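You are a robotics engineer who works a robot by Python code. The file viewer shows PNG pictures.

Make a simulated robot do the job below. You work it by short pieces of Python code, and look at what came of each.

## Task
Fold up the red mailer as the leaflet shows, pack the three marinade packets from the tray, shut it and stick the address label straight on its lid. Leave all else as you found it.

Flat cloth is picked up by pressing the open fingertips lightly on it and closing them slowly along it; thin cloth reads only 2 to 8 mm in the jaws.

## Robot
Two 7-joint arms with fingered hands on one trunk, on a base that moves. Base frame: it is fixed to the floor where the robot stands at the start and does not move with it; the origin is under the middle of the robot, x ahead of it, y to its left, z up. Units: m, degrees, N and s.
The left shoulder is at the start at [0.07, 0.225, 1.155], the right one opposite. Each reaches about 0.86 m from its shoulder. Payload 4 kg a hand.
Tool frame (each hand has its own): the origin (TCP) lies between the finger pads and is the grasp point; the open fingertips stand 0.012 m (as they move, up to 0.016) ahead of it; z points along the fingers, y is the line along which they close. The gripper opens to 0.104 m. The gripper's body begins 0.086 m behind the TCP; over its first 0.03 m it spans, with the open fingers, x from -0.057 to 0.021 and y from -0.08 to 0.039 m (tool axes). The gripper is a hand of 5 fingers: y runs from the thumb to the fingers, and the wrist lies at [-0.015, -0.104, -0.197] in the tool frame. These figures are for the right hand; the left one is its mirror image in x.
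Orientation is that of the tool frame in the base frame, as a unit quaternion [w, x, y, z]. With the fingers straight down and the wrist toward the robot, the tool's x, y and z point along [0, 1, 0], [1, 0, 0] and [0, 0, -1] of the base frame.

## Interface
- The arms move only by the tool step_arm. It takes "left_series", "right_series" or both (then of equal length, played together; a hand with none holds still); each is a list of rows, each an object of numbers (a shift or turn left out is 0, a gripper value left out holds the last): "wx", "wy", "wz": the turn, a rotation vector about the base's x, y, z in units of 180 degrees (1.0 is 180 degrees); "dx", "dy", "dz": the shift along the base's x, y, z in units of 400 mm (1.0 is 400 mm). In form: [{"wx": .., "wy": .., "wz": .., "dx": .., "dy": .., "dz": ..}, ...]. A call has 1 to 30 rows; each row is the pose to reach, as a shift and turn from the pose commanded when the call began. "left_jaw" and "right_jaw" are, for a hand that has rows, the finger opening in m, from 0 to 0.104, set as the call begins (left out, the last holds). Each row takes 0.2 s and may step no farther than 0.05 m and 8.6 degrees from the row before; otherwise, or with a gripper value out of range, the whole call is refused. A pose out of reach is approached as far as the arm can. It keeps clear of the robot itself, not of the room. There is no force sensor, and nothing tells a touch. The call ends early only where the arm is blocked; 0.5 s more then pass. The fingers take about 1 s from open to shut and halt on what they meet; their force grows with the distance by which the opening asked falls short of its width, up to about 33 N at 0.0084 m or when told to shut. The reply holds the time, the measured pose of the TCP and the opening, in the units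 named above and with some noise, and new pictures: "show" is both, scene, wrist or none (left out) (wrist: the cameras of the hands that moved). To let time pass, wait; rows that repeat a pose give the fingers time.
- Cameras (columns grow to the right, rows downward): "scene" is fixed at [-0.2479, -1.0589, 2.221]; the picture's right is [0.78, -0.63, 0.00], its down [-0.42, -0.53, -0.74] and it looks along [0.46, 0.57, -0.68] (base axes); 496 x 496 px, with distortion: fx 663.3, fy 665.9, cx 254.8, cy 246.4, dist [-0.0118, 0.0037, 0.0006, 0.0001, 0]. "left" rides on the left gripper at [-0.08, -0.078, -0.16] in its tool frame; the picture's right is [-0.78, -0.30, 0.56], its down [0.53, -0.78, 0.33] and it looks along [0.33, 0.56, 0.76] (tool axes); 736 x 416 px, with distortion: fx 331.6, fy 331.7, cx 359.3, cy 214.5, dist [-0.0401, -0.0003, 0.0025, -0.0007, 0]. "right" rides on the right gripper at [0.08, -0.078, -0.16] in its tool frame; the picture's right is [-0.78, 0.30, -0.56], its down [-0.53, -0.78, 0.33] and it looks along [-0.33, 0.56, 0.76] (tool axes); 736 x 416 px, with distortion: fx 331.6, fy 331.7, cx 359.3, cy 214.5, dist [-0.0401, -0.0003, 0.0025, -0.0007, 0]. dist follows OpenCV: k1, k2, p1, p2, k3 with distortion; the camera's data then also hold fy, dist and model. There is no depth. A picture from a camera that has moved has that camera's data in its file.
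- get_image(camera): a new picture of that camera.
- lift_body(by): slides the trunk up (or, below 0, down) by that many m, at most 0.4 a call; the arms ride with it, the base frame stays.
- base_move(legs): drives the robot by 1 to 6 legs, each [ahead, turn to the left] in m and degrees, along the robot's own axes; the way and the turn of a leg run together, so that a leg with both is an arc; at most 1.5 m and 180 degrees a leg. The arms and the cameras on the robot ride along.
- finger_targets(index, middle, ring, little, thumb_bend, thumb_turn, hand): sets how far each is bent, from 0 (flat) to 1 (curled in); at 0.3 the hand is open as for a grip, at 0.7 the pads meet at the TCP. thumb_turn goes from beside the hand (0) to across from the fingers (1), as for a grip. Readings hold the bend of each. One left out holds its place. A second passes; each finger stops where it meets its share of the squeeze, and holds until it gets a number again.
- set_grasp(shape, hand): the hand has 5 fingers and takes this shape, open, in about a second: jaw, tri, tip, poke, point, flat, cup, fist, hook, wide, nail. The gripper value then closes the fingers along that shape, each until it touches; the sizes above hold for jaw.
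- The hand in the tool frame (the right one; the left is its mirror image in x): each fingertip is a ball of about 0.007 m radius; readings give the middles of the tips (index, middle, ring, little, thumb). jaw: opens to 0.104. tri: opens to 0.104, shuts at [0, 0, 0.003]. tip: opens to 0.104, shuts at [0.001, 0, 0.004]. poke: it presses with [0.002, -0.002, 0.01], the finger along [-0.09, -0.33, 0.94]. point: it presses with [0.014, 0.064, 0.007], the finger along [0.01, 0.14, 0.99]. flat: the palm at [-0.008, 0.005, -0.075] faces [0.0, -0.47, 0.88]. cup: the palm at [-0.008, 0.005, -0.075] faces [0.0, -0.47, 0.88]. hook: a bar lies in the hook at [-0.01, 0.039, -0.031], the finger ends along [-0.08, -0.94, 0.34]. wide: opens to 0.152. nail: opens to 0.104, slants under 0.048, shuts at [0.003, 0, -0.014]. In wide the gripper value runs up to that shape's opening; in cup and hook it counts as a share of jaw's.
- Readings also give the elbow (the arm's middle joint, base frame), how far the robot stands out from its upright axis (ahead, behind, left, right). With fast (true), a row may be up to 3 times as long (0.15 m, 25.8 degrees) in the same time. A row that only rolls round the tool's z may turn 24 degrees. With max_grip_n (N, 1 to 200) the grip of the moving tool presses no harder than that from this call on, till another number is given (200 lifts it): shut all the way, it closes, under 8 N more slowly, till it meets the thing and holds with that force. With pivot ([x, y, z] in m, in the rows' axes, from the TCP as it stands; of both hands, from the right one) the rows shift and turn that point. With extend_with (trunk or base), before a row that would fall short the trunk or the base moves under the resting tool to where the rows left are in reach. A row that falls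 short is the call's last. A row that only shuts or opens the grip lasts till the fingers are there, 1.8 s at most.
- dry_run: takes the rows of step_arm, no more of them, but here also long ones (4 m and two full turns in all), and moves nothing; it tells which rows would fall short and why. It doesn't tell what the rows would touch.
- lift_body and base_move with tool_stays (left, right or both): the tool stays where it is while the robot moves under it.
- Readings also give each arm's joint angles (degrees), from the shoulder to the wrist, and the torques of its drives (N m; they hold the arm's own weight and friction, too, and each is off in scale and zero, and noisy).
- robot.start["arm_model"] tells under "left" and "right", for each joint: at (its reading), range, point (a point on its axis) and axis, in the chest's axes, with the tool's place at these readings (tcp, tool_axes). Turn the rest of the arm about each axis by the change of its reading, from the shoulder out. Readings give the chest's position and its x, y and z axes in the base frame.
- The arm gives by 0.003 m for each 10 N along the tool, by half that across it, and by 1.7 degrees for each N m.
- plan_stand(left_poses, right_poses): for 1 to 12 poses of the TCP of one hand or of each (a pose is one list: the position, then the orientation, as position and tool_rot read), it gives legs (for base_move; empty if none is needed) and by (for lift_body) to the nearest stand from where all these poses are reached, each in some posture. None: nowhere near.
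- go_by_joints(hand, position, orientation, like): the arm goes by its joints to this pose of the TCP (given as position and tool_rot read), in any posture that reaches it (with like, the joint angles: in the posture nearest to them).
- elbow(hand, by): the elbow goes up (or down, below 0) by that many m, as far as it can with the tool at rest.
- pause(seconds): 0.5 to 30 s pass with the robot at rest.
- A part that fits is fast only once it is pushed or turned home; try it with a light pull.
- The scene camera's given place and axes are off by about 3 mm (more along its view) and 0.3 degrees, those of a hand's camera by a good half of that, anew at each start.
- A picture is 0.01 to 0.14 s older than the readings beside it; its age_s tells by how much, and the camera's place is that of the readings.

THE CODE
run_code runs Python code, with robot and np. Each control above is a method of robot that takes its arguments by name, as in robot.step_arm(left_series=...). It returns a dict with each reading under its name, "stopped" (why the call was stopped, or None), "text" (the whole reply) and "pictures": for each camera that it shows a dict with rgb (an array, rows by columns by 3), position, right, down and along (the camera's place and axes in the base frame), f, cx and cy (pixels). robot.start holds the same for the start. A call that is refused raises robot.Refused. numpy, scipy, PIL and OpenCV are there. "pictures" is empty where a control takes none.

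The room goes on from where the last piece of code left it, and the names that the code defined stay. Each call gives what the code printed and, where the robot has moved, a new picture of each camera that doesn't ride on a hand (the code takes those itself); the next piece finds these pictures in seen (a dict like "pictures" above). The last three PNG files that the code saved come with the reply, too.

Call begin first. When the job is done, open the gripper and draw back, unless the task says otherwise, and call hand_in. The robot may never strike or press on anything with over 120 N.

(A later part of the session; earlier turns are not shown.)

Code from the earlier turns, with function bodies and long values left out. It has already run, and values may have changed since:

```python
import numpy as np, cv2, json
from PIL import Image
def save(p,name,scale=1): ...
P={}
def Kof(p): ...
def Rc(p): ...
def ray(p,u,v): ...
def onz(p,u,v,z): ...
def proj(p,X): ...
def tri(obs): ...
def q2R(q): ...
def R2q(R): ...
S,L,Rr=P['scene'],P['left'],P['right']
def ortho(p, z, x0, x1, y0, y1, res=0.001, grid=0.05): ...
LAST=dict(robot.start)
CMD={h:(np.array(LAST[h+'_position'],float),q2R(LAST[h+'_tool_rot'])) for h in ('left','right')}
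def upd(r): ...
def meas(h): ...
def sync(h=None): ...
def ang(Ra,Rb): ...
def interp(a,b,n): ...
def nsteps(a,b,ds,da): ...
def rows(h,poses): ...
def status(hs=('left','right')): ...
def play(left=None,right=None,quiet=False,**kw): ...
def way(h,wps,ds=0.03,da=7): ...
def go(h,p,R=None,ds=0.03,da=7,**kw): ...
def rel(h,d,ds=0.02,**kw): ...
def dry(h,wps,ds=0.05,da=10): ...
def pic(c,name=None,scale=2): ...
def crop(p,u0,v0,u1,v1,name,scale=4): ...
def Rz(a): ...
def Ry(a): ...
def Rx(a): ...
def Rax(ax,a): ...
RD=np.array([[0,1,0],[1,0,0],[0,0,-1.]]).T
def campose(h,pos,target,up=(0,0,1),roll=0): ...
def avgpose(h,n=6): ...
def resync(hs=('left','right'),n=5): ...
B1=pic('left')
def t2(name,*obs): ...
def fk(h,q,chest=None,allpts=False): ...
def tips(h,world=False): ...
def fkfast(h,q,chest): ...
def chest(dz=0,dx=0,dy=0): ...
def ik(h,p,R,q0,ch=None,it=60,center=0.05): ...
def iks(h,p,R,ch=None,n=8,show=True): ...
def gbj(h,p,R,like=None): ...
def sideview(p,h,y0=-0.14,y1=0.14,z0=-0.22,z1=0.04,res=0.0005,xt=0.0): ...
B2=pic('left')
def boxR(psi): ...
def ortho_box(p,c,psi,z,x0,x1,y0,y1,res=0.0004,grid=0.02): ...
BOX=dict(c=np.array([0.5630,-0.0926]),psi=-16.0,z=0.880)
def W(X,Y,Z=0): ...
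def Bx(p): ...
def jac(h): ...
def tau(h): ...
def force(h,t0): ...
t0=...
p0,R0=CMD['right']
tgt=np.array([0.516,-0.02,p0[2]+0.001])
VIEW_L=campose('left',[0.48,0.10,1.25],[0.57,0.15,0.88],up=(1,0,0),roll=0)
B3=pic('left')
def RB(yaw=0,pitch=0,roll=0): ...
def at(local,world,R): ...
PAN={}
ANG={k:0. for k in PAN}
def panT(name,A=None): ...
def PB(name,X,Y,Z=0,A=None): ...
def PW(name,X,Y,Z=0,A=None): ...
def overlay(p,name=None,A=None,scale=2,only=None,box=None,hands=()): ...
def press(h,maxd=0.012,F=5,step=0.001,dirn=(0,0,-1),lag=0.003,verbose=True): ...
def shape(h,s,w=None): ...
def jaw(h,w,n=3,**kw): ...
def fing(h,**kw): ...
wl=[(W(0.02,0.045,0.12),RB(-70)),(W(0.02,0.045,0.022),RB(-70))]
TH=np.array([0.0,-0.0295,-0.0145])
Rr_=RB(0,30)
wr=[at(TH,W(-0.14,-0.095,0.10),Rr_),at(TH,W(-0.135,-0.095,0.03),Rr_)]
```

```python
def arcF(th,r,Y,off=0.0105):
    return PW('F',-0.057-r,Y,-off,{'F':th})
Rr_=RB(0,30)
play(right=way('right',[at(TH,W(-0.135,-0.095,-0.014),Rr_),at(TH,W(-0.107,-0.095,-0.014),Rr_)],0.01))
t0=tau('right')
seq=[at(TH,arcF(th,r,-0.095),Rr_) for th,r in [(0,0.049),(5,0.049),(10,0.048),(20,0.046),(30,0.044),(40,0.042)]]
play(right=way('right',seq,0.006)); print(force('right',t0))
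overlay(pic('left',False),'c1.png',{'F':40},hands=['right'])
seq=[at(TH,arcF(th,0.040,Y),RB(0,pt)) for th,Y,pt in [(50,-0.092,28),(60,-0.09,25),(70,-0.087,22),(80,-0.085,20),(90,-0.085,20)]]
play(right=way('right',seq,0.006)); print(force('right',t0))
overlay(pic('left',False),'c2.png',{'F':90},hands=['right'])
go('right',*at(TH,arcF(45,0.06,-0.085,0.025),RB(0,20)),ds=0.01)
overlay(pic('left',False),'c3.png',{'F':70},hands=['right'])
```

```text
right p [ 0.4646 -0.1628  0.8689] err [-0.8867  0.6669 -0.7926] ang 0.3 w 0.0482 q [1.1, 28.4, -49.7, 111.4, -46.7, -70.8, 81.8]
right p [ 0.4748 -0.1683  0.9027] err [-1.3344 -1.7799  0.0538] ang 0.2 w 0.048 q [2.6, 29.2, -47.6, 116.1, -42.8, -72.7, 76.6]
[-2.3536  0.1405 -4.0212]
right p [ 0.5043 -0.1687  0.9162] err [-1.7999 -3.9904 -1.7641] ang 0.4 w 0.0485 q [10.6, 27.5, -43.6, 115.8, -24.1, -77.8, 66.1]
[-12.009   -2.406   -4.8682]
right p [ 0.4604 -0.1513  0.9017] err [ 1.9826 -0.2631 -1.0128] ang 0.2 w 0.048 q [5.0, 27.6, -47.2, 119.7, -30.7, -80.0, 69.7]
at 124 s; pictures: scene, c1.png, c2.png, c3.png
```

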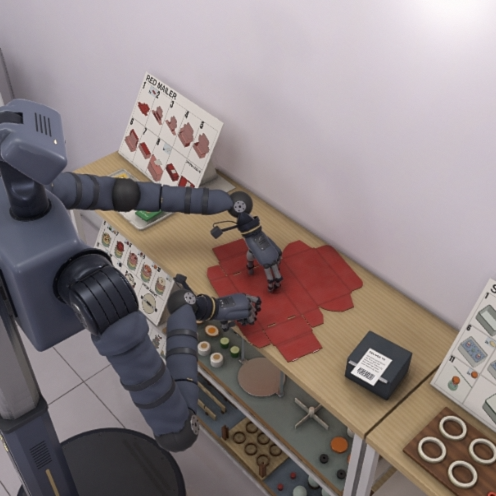

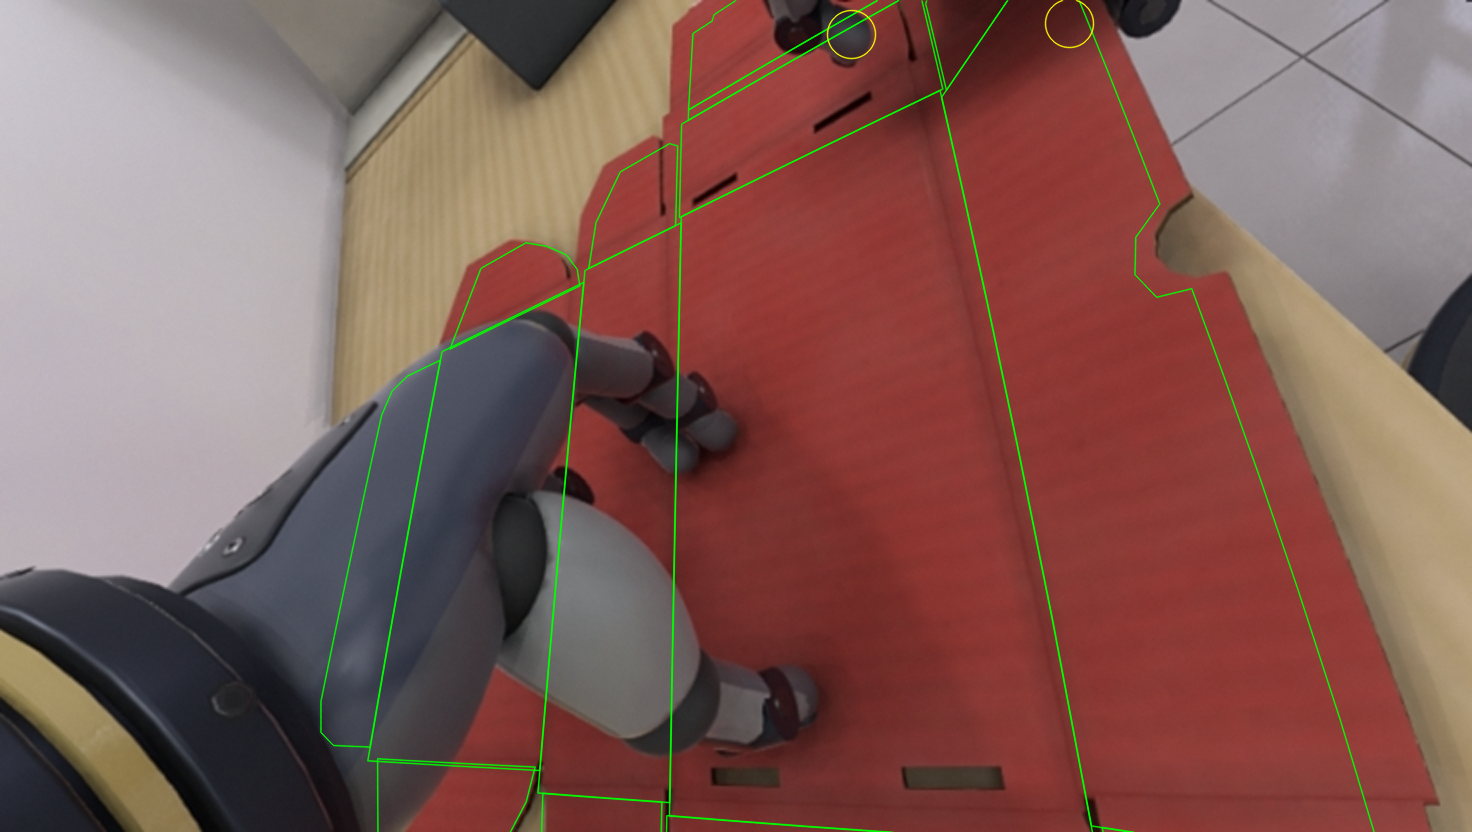

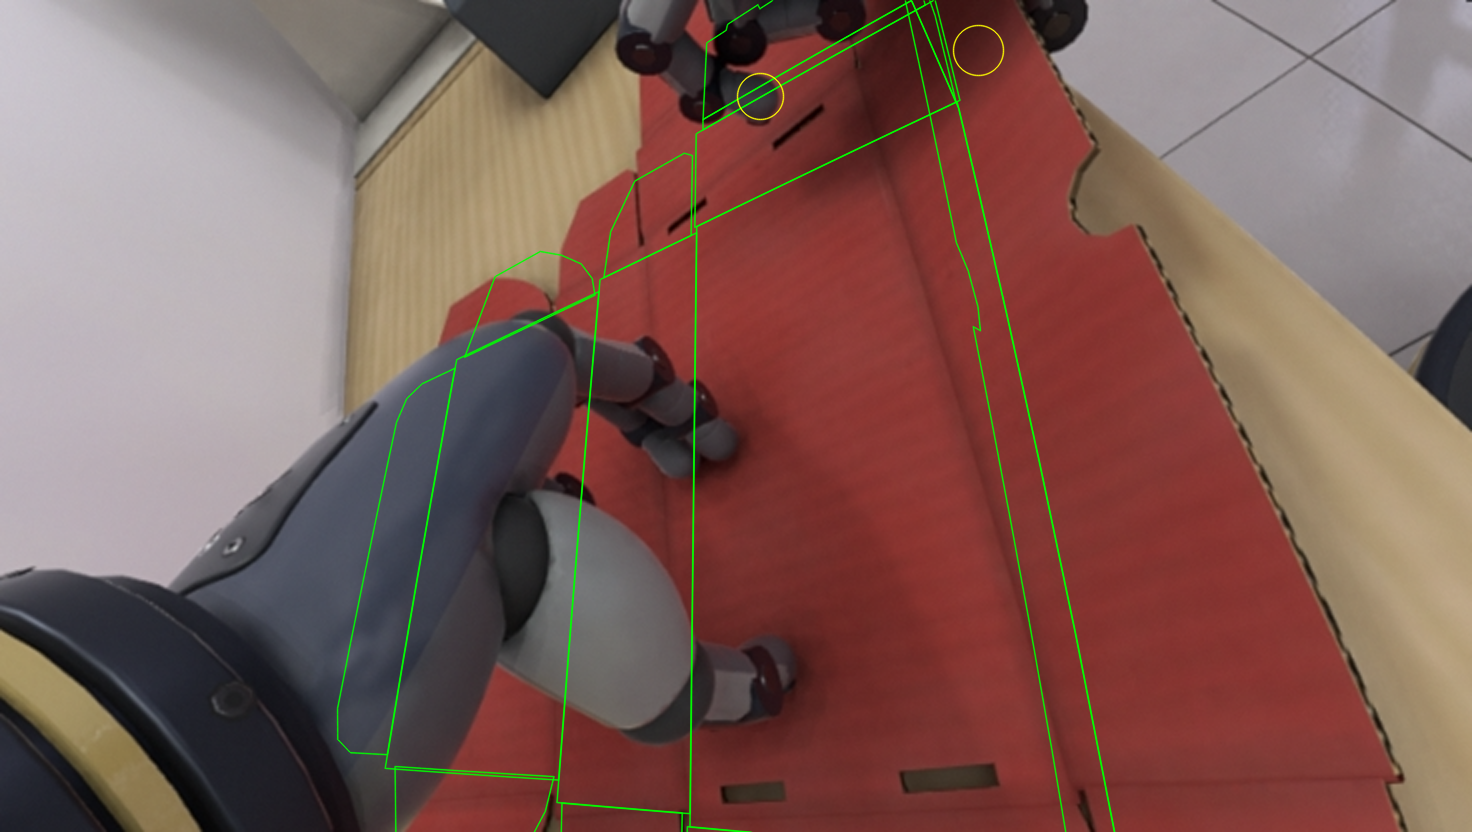

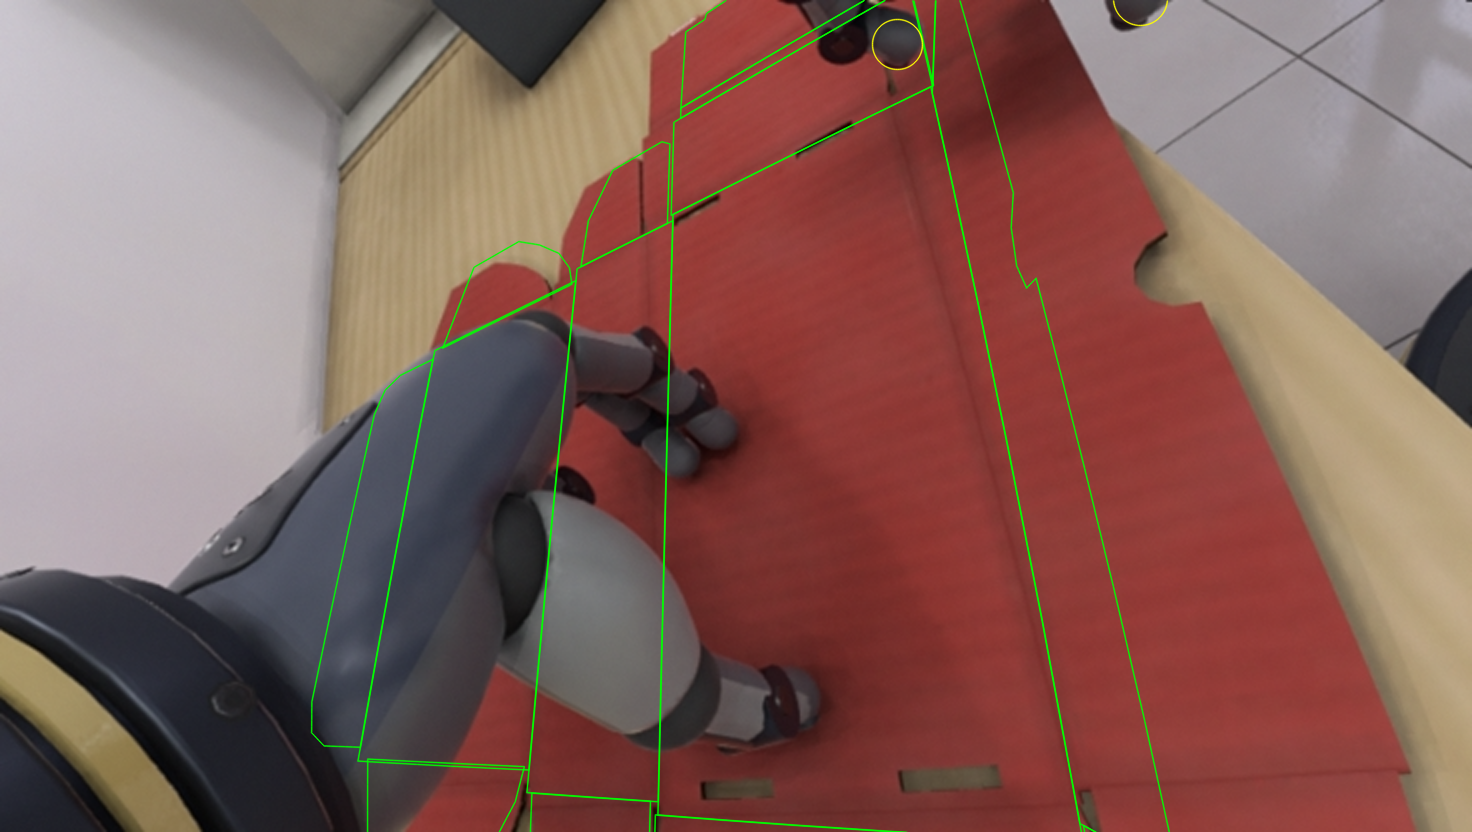

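```python
from scipy.optimize import least_squares
def fit(obs,free=(),pose=True,apply=True,sc=2,prior=0.0):
    # obs: (pic,panel,X,Y,u,v[,Z])
    keep=dict(BOX); x0=([BOX['c'][0],BOX['c'][1],BOX['psi']] if pose else [])+[ANG[k] for k in free]
    n=3 if pose else 0
    def setx(x):
        if pose: BOX['c']=np.array(x[:2]); BOX['psi']=x[2]
        return {k:x[n+i] for i,k in enumerate(free)}
    def res(x):
        A=setx(x); r=[]
        for o in obs:
            p,k,X,Y,u,v=o[:6]; Z=o[6] if len(o)>6 else 0
            r+=list(proj(p,PW(k,X,Y,Z,A))[0]-((np.array([u,v])+0.5)/sc-0.5))
        r+=[prior*(x[n+i]-x0[n+i]) for i in range(len(free))]
        return np.array(r)
    s=least_squares(res,x0,x_scale=([0.001,0.001,0.3] if pose else [])+[1]*len(free))
    r=res(s.x); A=setx(s.x)
    print('c',BOX['c'],'psi %.1f'%BOX['psi'],{k:round(float(v),1) for k,v in A.items()},'res px',np.round(np.hypot(r[0:2*len(obs):2],r[1:2*len(obs):2]),1))
    if apply: ANG.update(A)
    else: BOX.update(keep)
    return A
p=P['left']
ANG['F']=10
fit([(p,'base',.03,.107,737,789),(p,'base',-.03,.107,949,778),(p,'base',.03,-.107,697,209),(p,'base',-.03,-.107,824,139),(p,'F',-.1135,.110,1409,772),(p,'F',-.1135,.011,1201,303),(p,'F',-.1135,-.011,1167,235)],['F'])
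overlay(p,'c3.png'); overlay(pic('right',False),'right.png')
```

```text
c [ 0.5686 -0.0971] psi -12.4 {'F': 5.1} res px [1.2 1.1 1.4 1.7 1.5 0.8 1.2]
at 124 s; pictures: c3.png, right.png
```

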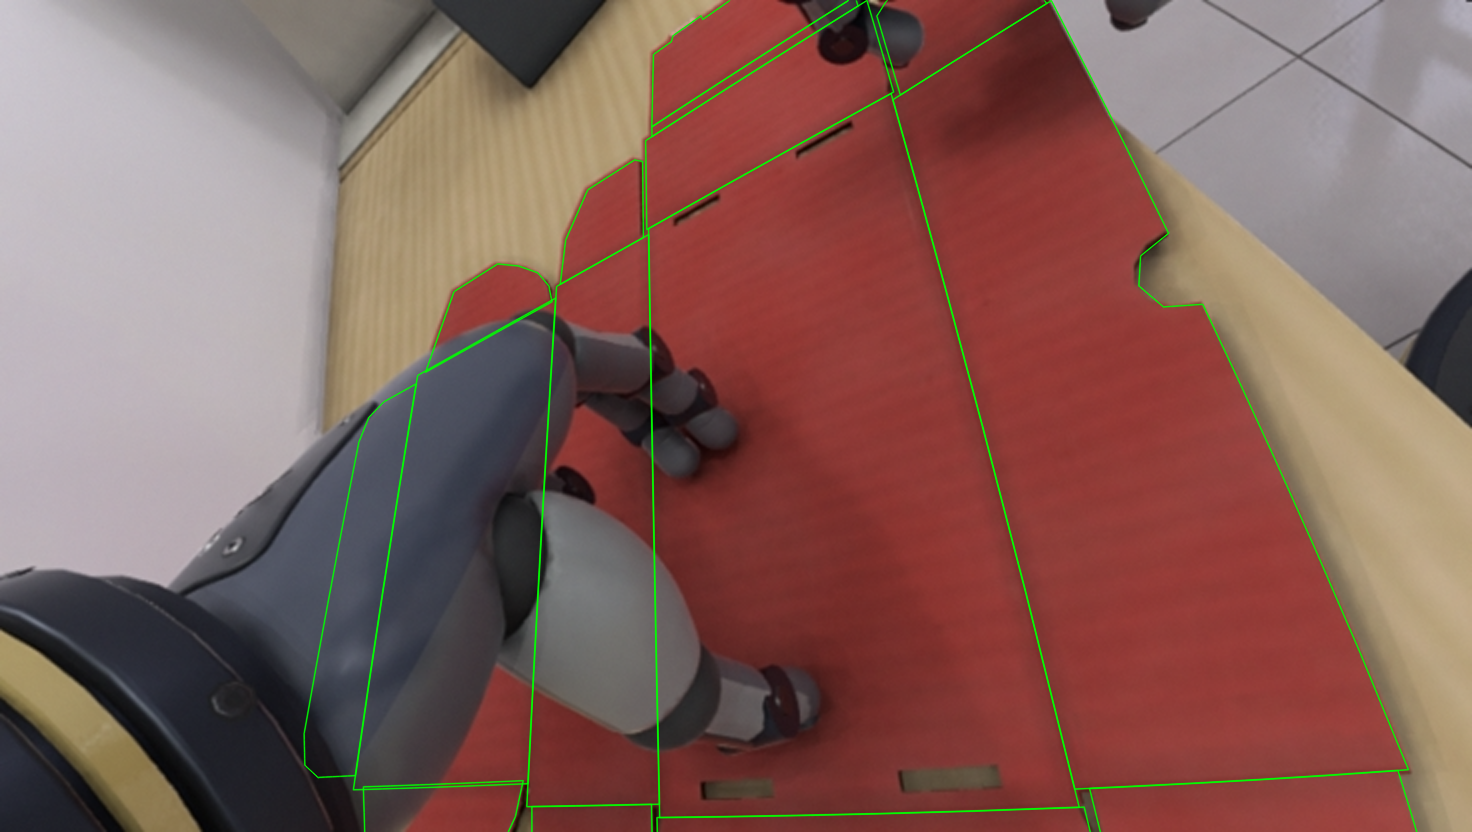

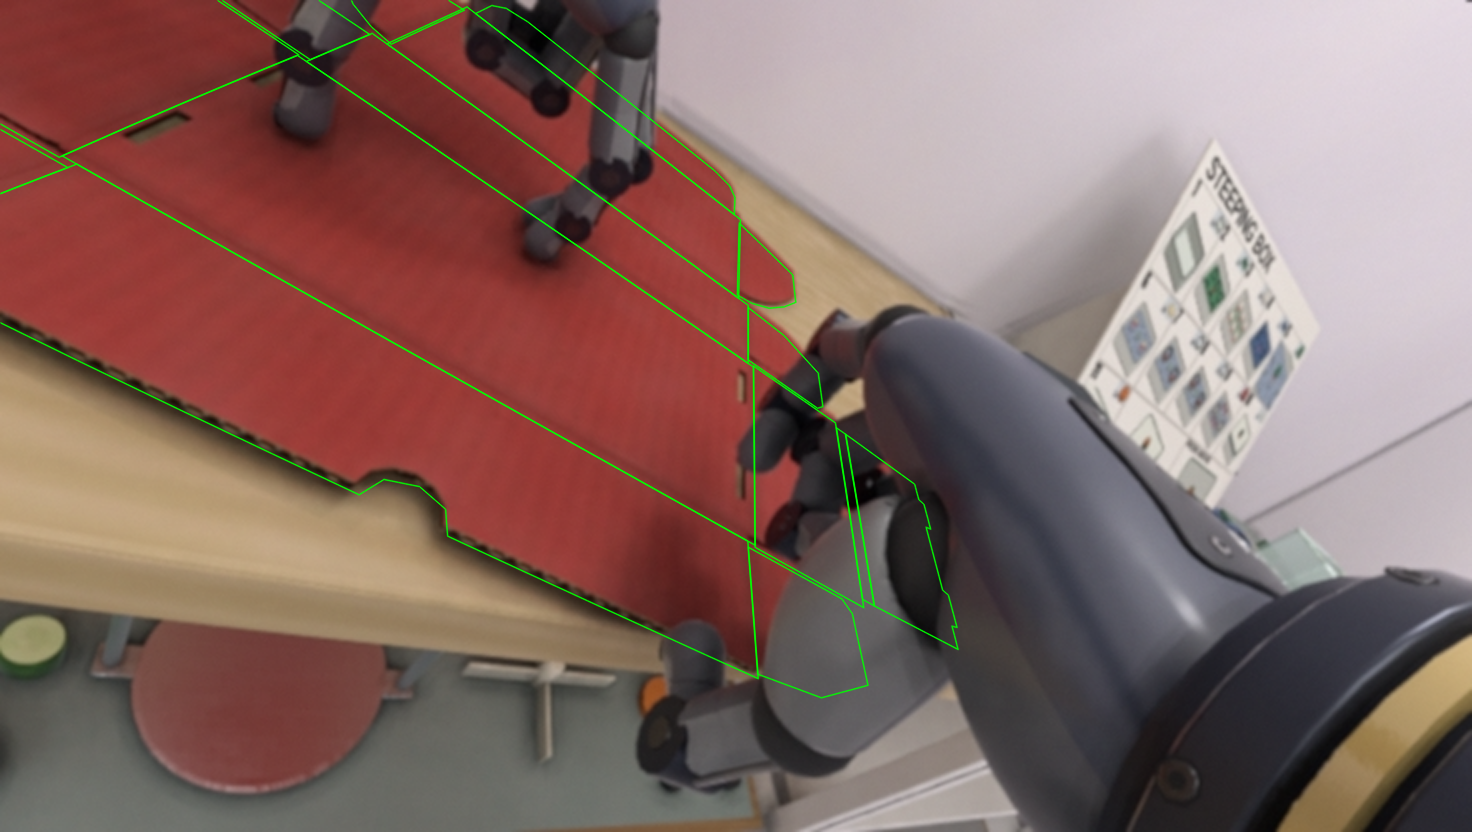

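```python
rel('left',[0,0,0.08]); 
go('right',*at(TH,W(-0.14,-0.095,0.10),RB(0,20)))
r=upd(robot.base_move(legs=[[0.06,0]])); print(r['stopped'],LAST['robot x, y, heading'],LAST['chest position']); sync(); status()
shape('left','tip',0.08)
print(tips('left'))
RL=Rz(BOX['psi'])@Ry(15)@Rz(-90)@RD
print(RL.T)
wl=[(W(-0.012,-0.005,0.06),RL),(W(-0.014,-0.005,0.022),RL)]
print(dry('left',wl)); iks('left',*wl[-1],n=2)
iks('right',*at(TH,W(-0.135,-0.095,-0.014),RB(0,30)),n=2)
```

```text
left p [ 0.5957 -0.0562  0.9703] err [ 1.0711 -1.344  -0.2   ] ang 0.2 w 0.0676 q [62.6, 7.4, -63.2, 58.2, 81.6, -66.4, -47.6]
right p [ 0.4447 -0.1664  0.977 ] err [ 1.301   0.4511 -0.9641] ang 0.3 w 0.048 q [6.9, 32.4, -43.1, 134.2, -21.9, -87.5, 60.7]
None [0.0599, -0.0002, 0.4] [0.0618, 0.0008, 1.3059]
left p [ 0.6593 -0.0547  0.97  ] err [0. 0. 0.] ang 0.0 w 0.0676 q [62.6, 7.3, -63.1, 58.0, 81.7, -66.5, -47.7]
right p [ 0.5068 -0.1654  0.9774] err [0. 0. 0.] ang 0.0 w 0.048 q [6.9, 32.4, -43.1, 134.2, -21.9, -87.6, 60.7]
[[-0.0002  0.0474  0.0028]
 [ 0.0088 -0.0041 -0.0477]
 [ 0.0249 -0.0068 -0.0542]
 [ 0.0355 -0.0097 -0.0619]
 [-0.0002 -0.0481  0.0029]]
[[ 0.9435 -0.2072 -0.2588]
 [-0.2145 -0.9767 -0.    ]
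 [-0.2528  0.0555 -0.9659]]
every row is in reach
left fingertips at the last pose, as now bent (base frame): [[0.541, -0.145, 0.9], [0.574, -0.1, 0.947], [0.591, -0.101, 0.951], [0.604, -0.101, 0.954], [0.562, -0.052, 0.901]]
   q [ 71.  -1. -98.  47. -57.  63. 116.] elbow [0.44 0.2  1.19] margin 22
   q [ 59.  -2. -70.  47.  93. -75. -59.] elbow [0.42 0.2  1.14] margin 21
   q [-10.  35. -52. 121. 125.  70. -94.] elbow [ 0.09 -0.4   1.03] margin 23
   q [-15.  31. -45. 121. -56. -66.  82.] elbow [ 0.07 -0.38  1.02] margin 23
   q [-28.  15. -27. 121. -60. -47.  68.] elbow [-0.01 -0.3   1.01] margin 23
at 130 s; pictures: scene
```

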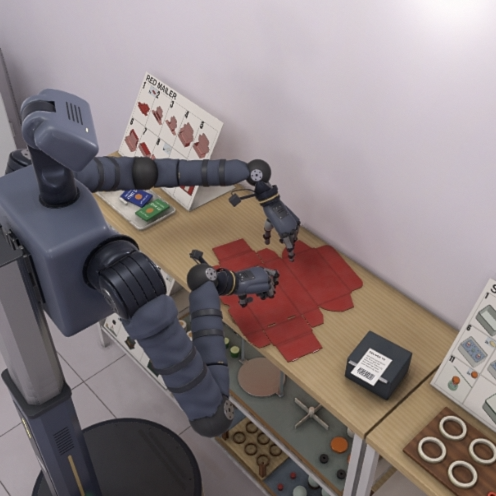

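```python
def press(h,maxd=0.012,F=5,step=0.001,dirn=(0,0,-1),lag=0.02,verbose=True):
    d=np.array(dirn,float); d/=np.linalg.norm(d)
    rel(h,d*step,quiet=True); t0=tau(h); e0=meas(h)[0]-CMD[h][0]; log=[]; T0[h]=t0
    for k in range(int(round(maxd/step))-1):
        rel(h,d*step,quiet=True)
        f=float(-force(h,t0)@d); e=float(-(meas(h)[0]-CMD[h][0]-e0)@d); log.append((round(f,1),round(e*1000,1)))
        if f>F and e>0.001 or e>lag: break
    if verbose: print('press',h,log,'tipsZ',np.round(tips(h,True)[:,2]-BOX['z'],4))
    return log
T0={}
wl=[(W(-0.012,-0.01,0.06),RL),(W(-0.014,-0.01,0.021),RL)]
play(left=way('left',wl))
press('left',0.024,F=20,step=0.002)
print(tips('left'),[Bx(t) for t in tips('left',True)[[0,4]]])
Rr_=RB(0,30); Y=-0.100
play(right=way('right',[at(TH,W(-0.14,Y,0.05),Rr_),at(TH,W(-0.135,Y,-0.008),Rr_),at(TH,W(-0.116,Y,-0.008),Rr_)],0.015))
overlay(pic('right',False),'c1.png',hands=['right'])
```

```text
left p [ 0.551  -0.1054  0.9034] err [-1.7766 -1.5577  0.9   ] ang 0.4 w 0.0814 q [58.6, -2.0, -70.2, 48.3, 92.5, -74.9, -58.2]
press left [(0.5, 1.5), (1.7, 0.4), (-0.0, 1.0), (3.2, 2.7), (7.9, 3.4), (10.8, 5.2), (14.3, 8.1), (18.7, 11.1), (20.3, 12.3)] tipsZ [0.0083 0.0595 0.063  0.0664 0.0091]
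[[-0.0018  0.0436  0.0051]
 [ 0.0089 -0.0033 -0.0504]
 [ 0.0249 -0.0078 -0.0581]
 [ 0.0362 -0.0086 -0.0646]
 [-0.002  -0.0395  0.0046]] [array([-0.016 , -0.059 ,  0.0083]), array([-0.0161,  0.0241,  0.0091])]
right p [ 0.4649 -0.178   0.8762] err [-0.983  -1.0929  0.5074] ang 0.2 w 0.048 q [-7.5, 36.6, -51.0, 120.6, -51.1, -70.2, 85.3]
at 141 s; pictures: scene, c1.png
```

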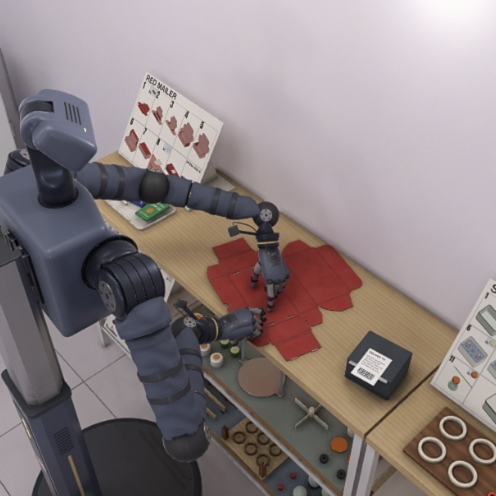

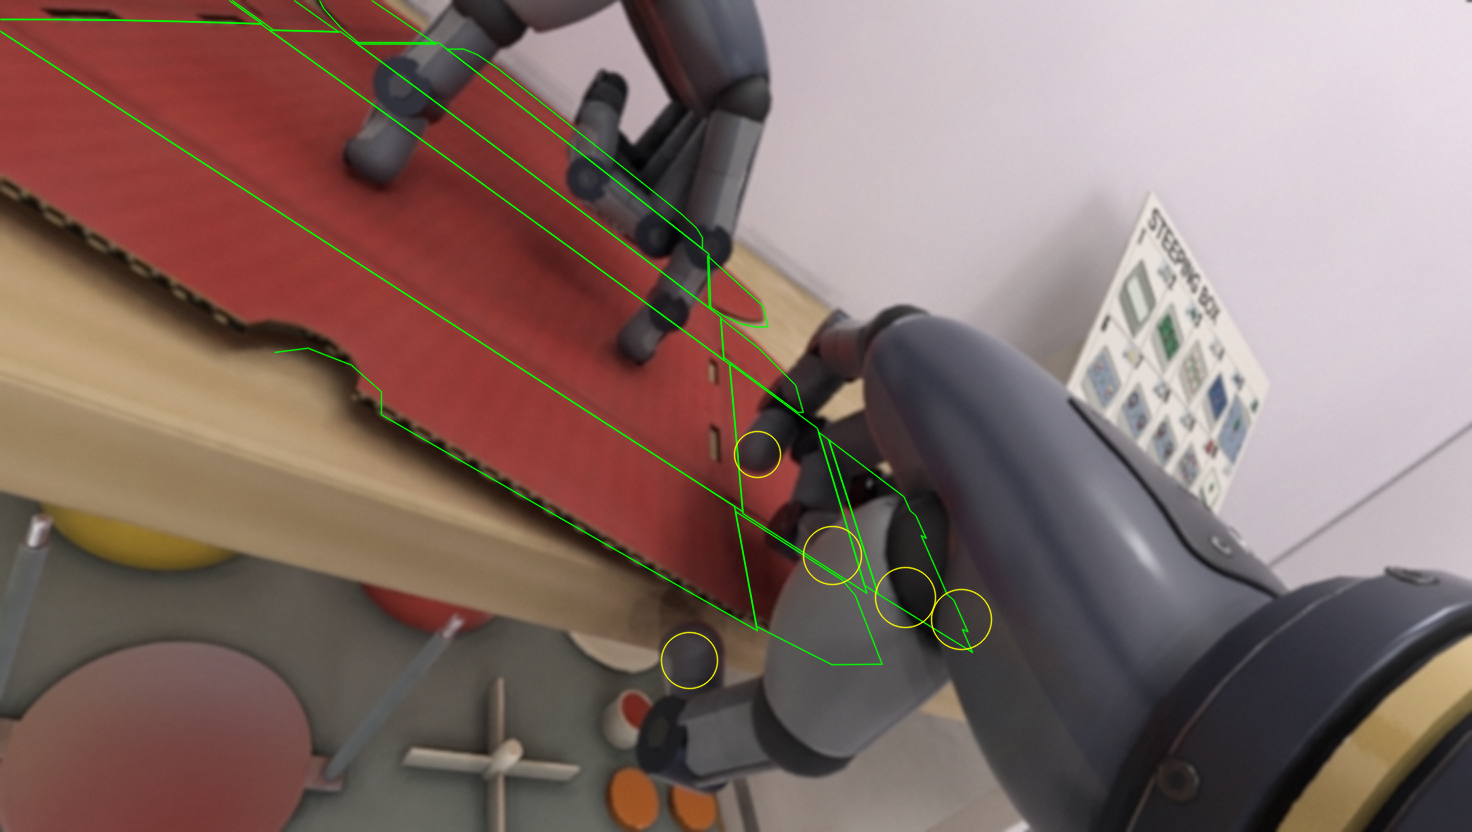

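```python
t0=tau('right')
play(right=way('right',[at(TH,W(x,Y,z),Rr_) for x,z in [(-0.114,0.001),(-0.110,0.007),(-0.106,0.011)]],0.004)); print(force('right',t0))
def fb(h,t0): return np.round(Rz(-BOX['psi'])@force(h,t0),1)
for th,YY,pt in [(30,-0.099,30),(40,-0.098,30),(50,-0.097,28),(60,-0.096,25),(70,-0.095,22),(80,-0.095,20),(90,-0.095,20)]:
    go('right',*at(TH,arcF(th,0.044,YY,0.0115),RB(0,pt)),ds=0.004,quiet=True)
    print(th,fb('right',t0),np.round((meas('right')[0]-CMD['right'][0])*1000,1),'L',fb('left',T0['left']))
    if th==50: overlay(pic('left',False),'c1.png',{'F':50},hands=['right'])
overlay(pic('left',False),'c2.png',{'F':90},hands=['right'])
overlay(pic('right',False),'c3.png',{'F':90},hands=['right'])
```

```text
right p [ 0.4744 -0.1803  0.8936] err [-1.2504 -1.2483 -1.0926] ang 0.3 w 0.0485 q [-6.3, 36.8, -49.8, 123.0, -48.5, -71.1, 82.1]
[-5.8324 -1.4436 -1.3123]
30 [-6.2 -2.5 -2.5] [-3.3 -1.2 -1.4] L [ 0.4  3.1 18.9]
40 [-6.1 -2.8 -4.7] [-1.5 -1.1 -1.5] L [ 0.6  3.8 20.3]
50 [-7.1 -4.  -3.8] [-2.5  1.  -1.2] L [ 1.2  3.1 20.1]
60 [-7.8 -4.2 -3.9] [-3.4 -0.7 -1.5] L [ 0.6  3.1 20.3]
70 [-9.9 -5.7 -2.5] [-3.2 -2.5 -0.1] L [ 0.  1. 19.]
80 [-11.1  -5.   -1.5] [-3.8 -0.6 -0.1] L [ 0.3  2.1 19.8]
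90 [-12.4  -5.2  -0.8] [-3.2 -0.3 -0.2] L [ 2.1  1.  19.2]
at 149 s; pictures: scene, c1.png, c2.png, c3.png
```

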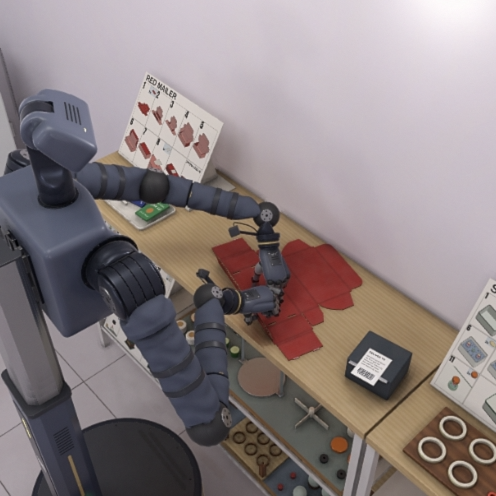

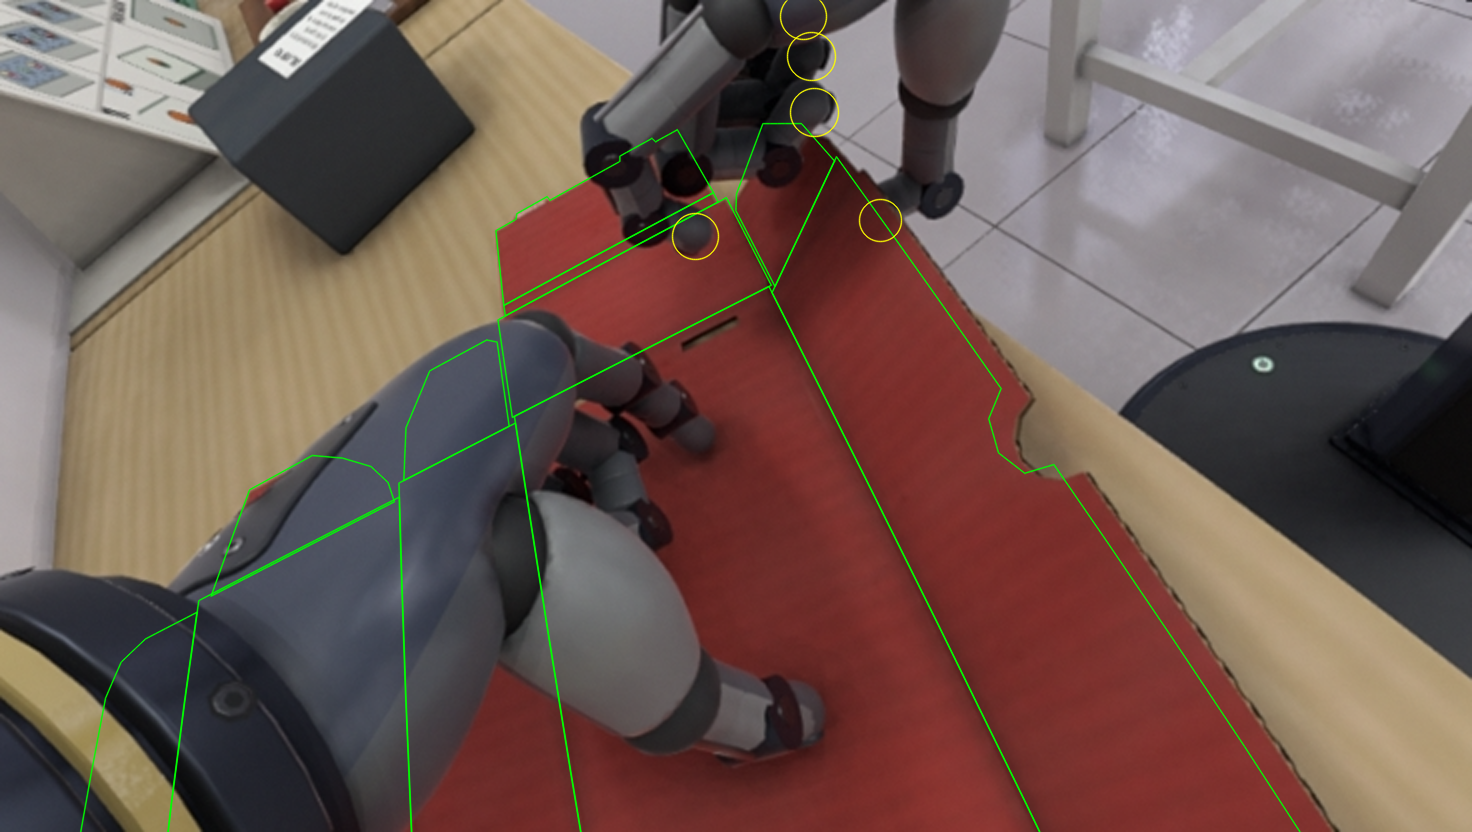

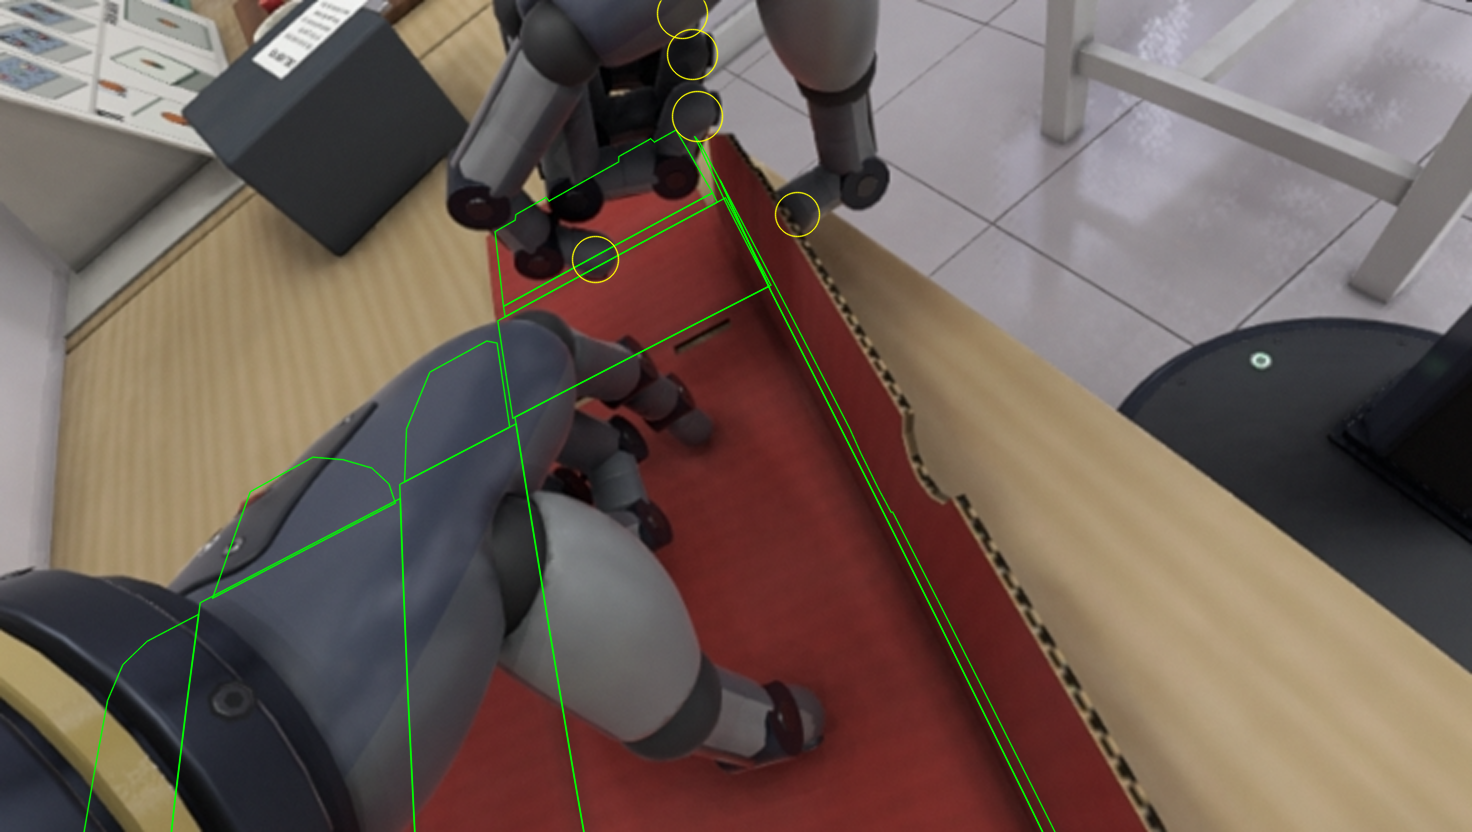

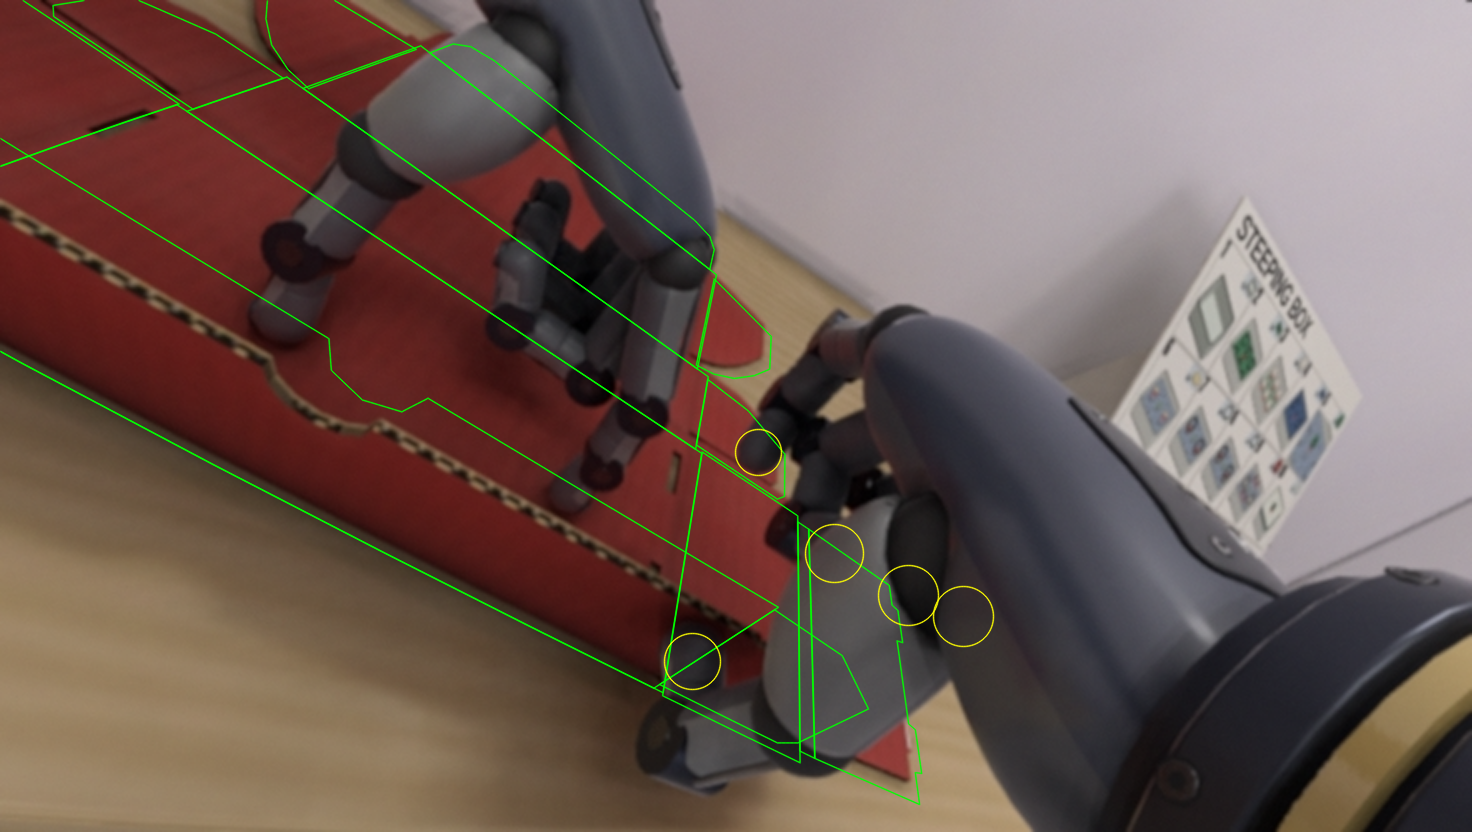

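```python
for th,YY,pt in [(100,-0.094,18),(110,-0.093,15),(120,-0.092,12),(127,-0.092,10)]:
    go('right',*at(TH,arcF(th,0.045,YY,0.0115),RB(0,pt)),ds=0.004,quiet=True)
    print(th,fb('right',t0),np.round((meas('right')[0]-CMD['right'][0])*1000,1),'L',fb('left',T0['left']))
PA=pic('left',False); overlay(PA,'c1.png',{'F':120},hands=['right'])
play(right=way('right',[at(TH,arcF(th,0.045,-0.092,0.0115),RB(0,15)) for th in (110,95,80,65,50)],0.008))
print(fb('right',t0))
PBk=pic('left',False); overlay(PBk,'c2.png',{'F':80},hands=['right'])
```

```text
100 [-13.6  -4.1  -0.6] [-2.1 -1.4  1.2] L [ 1.6  0.7 18.6]
110 [-13.9  -4.7  -0. ] [-2.5 -0.5  0.8] L [ 1.9  0.3 18.9]
120 [-16.4  -6.7   2.3] [-1.  -0.1  2.1] L [ 3.1  0.5 19.1]
127 [-16.7  -6.4   3.1] [-2.9 -1.   1.2] L [ 2.3  0.3 18.5]
right p [ 0.4882 -0.1759  0.9023] err [ 0.3683 -2.3643  0.0908] ang 0.3 w 0.0481 q [2.0, 35.5, -45.1, 126.6, -21.8, -79.5, 68.0]
[-4.2 -2.   1.2]
at 156 s; pictures: scene, c1.png, c2.png
```

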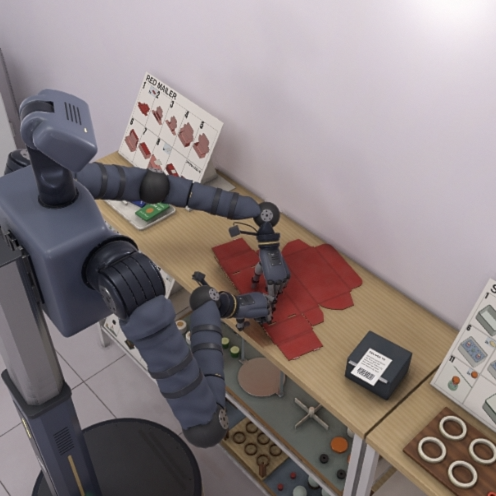

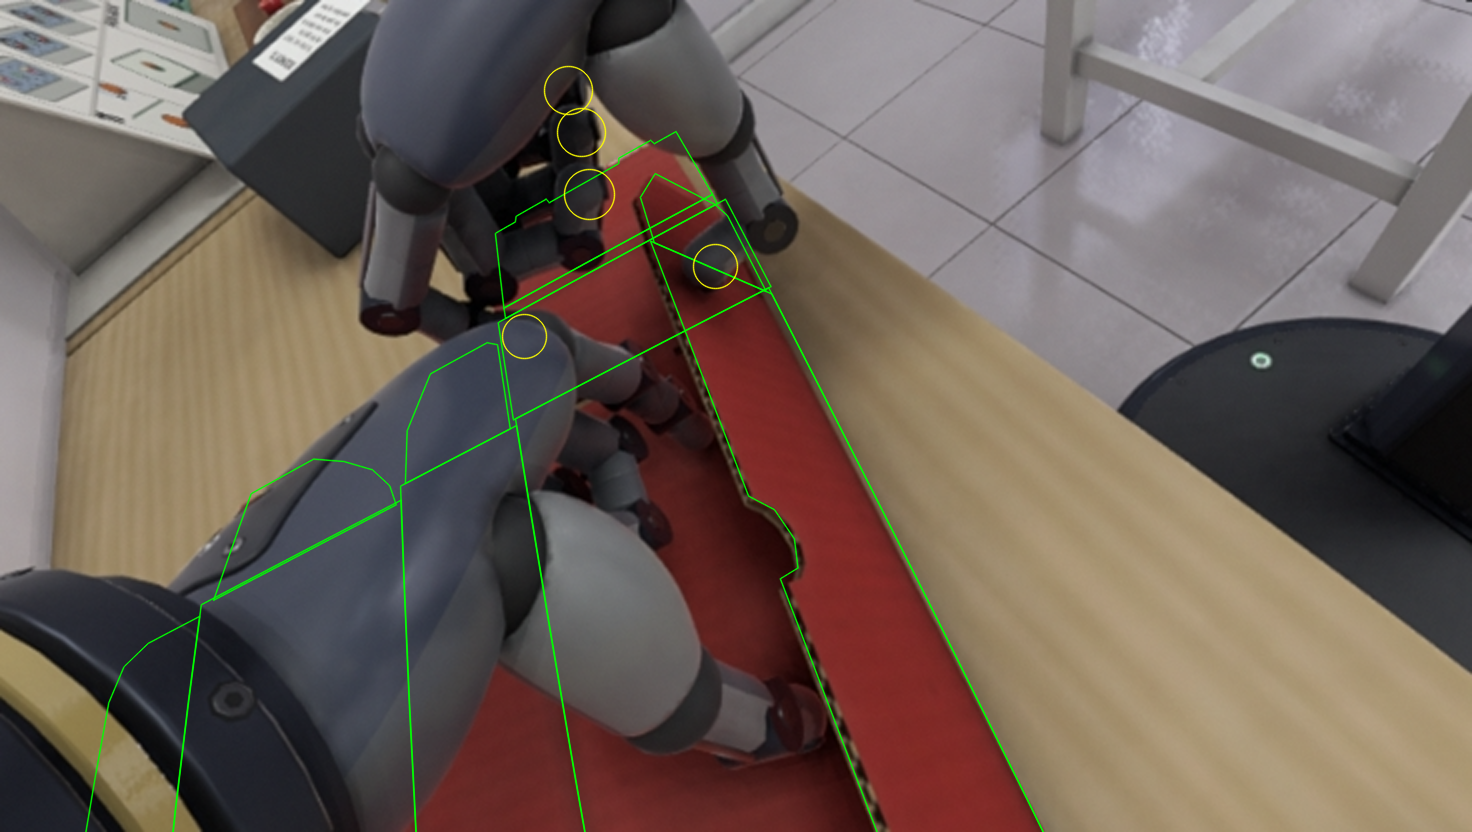

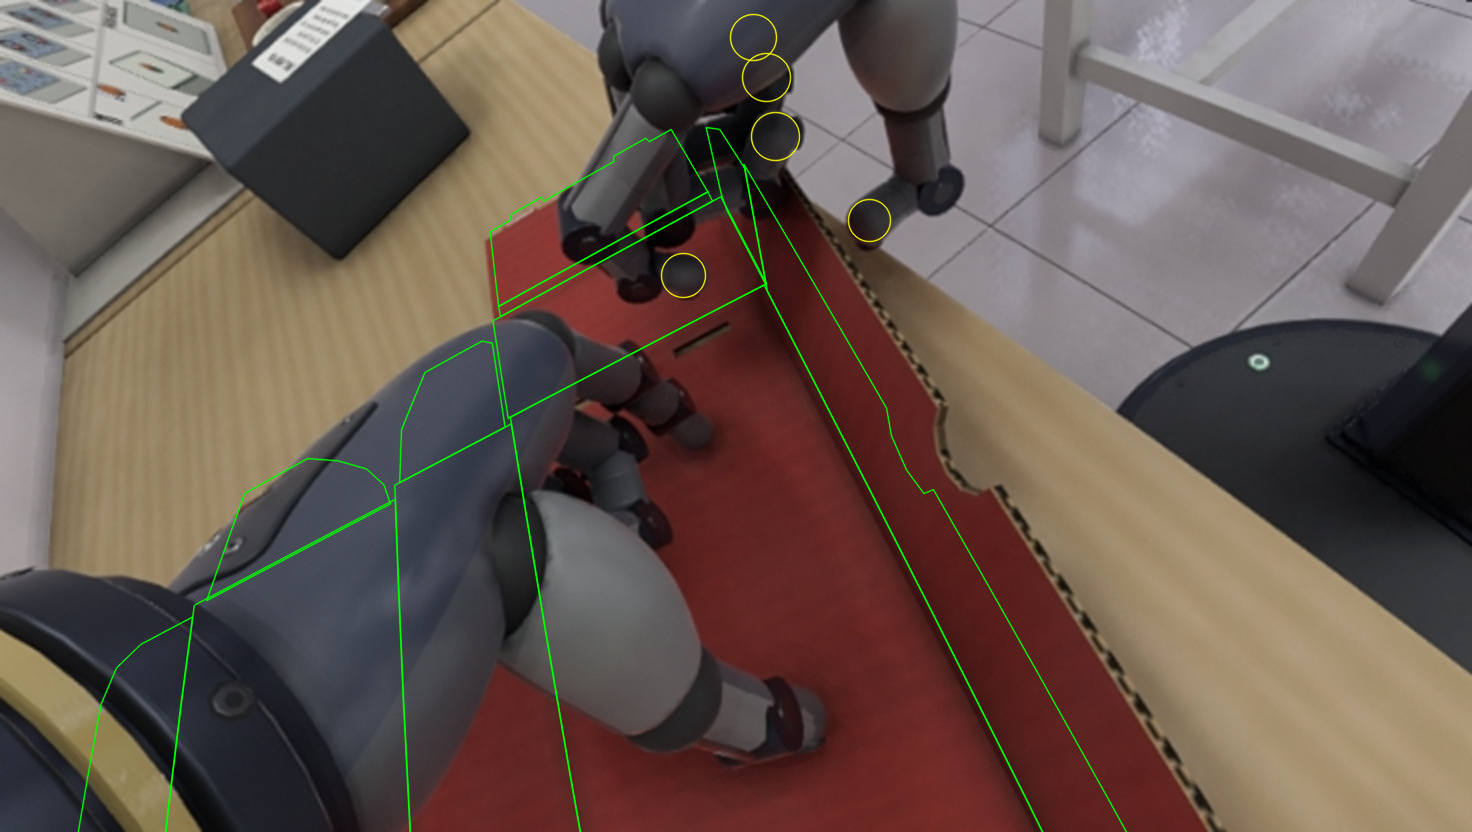

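```python
go('right',*at(TH,W(-0.095,-0.092,0.09),RB(0,15)),ds=0.015)
p1=pic('left',False); upd(robot.pause(seconds=5)); p2=pic('left',False)
a=overlay(p1,None,{'F':68},box=(300,60,640,416)); b=overlay(p2,None,{'F':68},box=(300,60,640,416))
Image.fromarray(np.hstack([a,b])).save('c1.png')
```

```text
right p [ 0.4869 -0.1755  0.9651] err [-0.6728 -2.0211 -0.0292] ang 0.3 w 0.0481 q [6.4, 35.3, -42.7, 135.4, -16.1, -89.7, 62.1]
at 162 s; pictures: scene, c1.png
```

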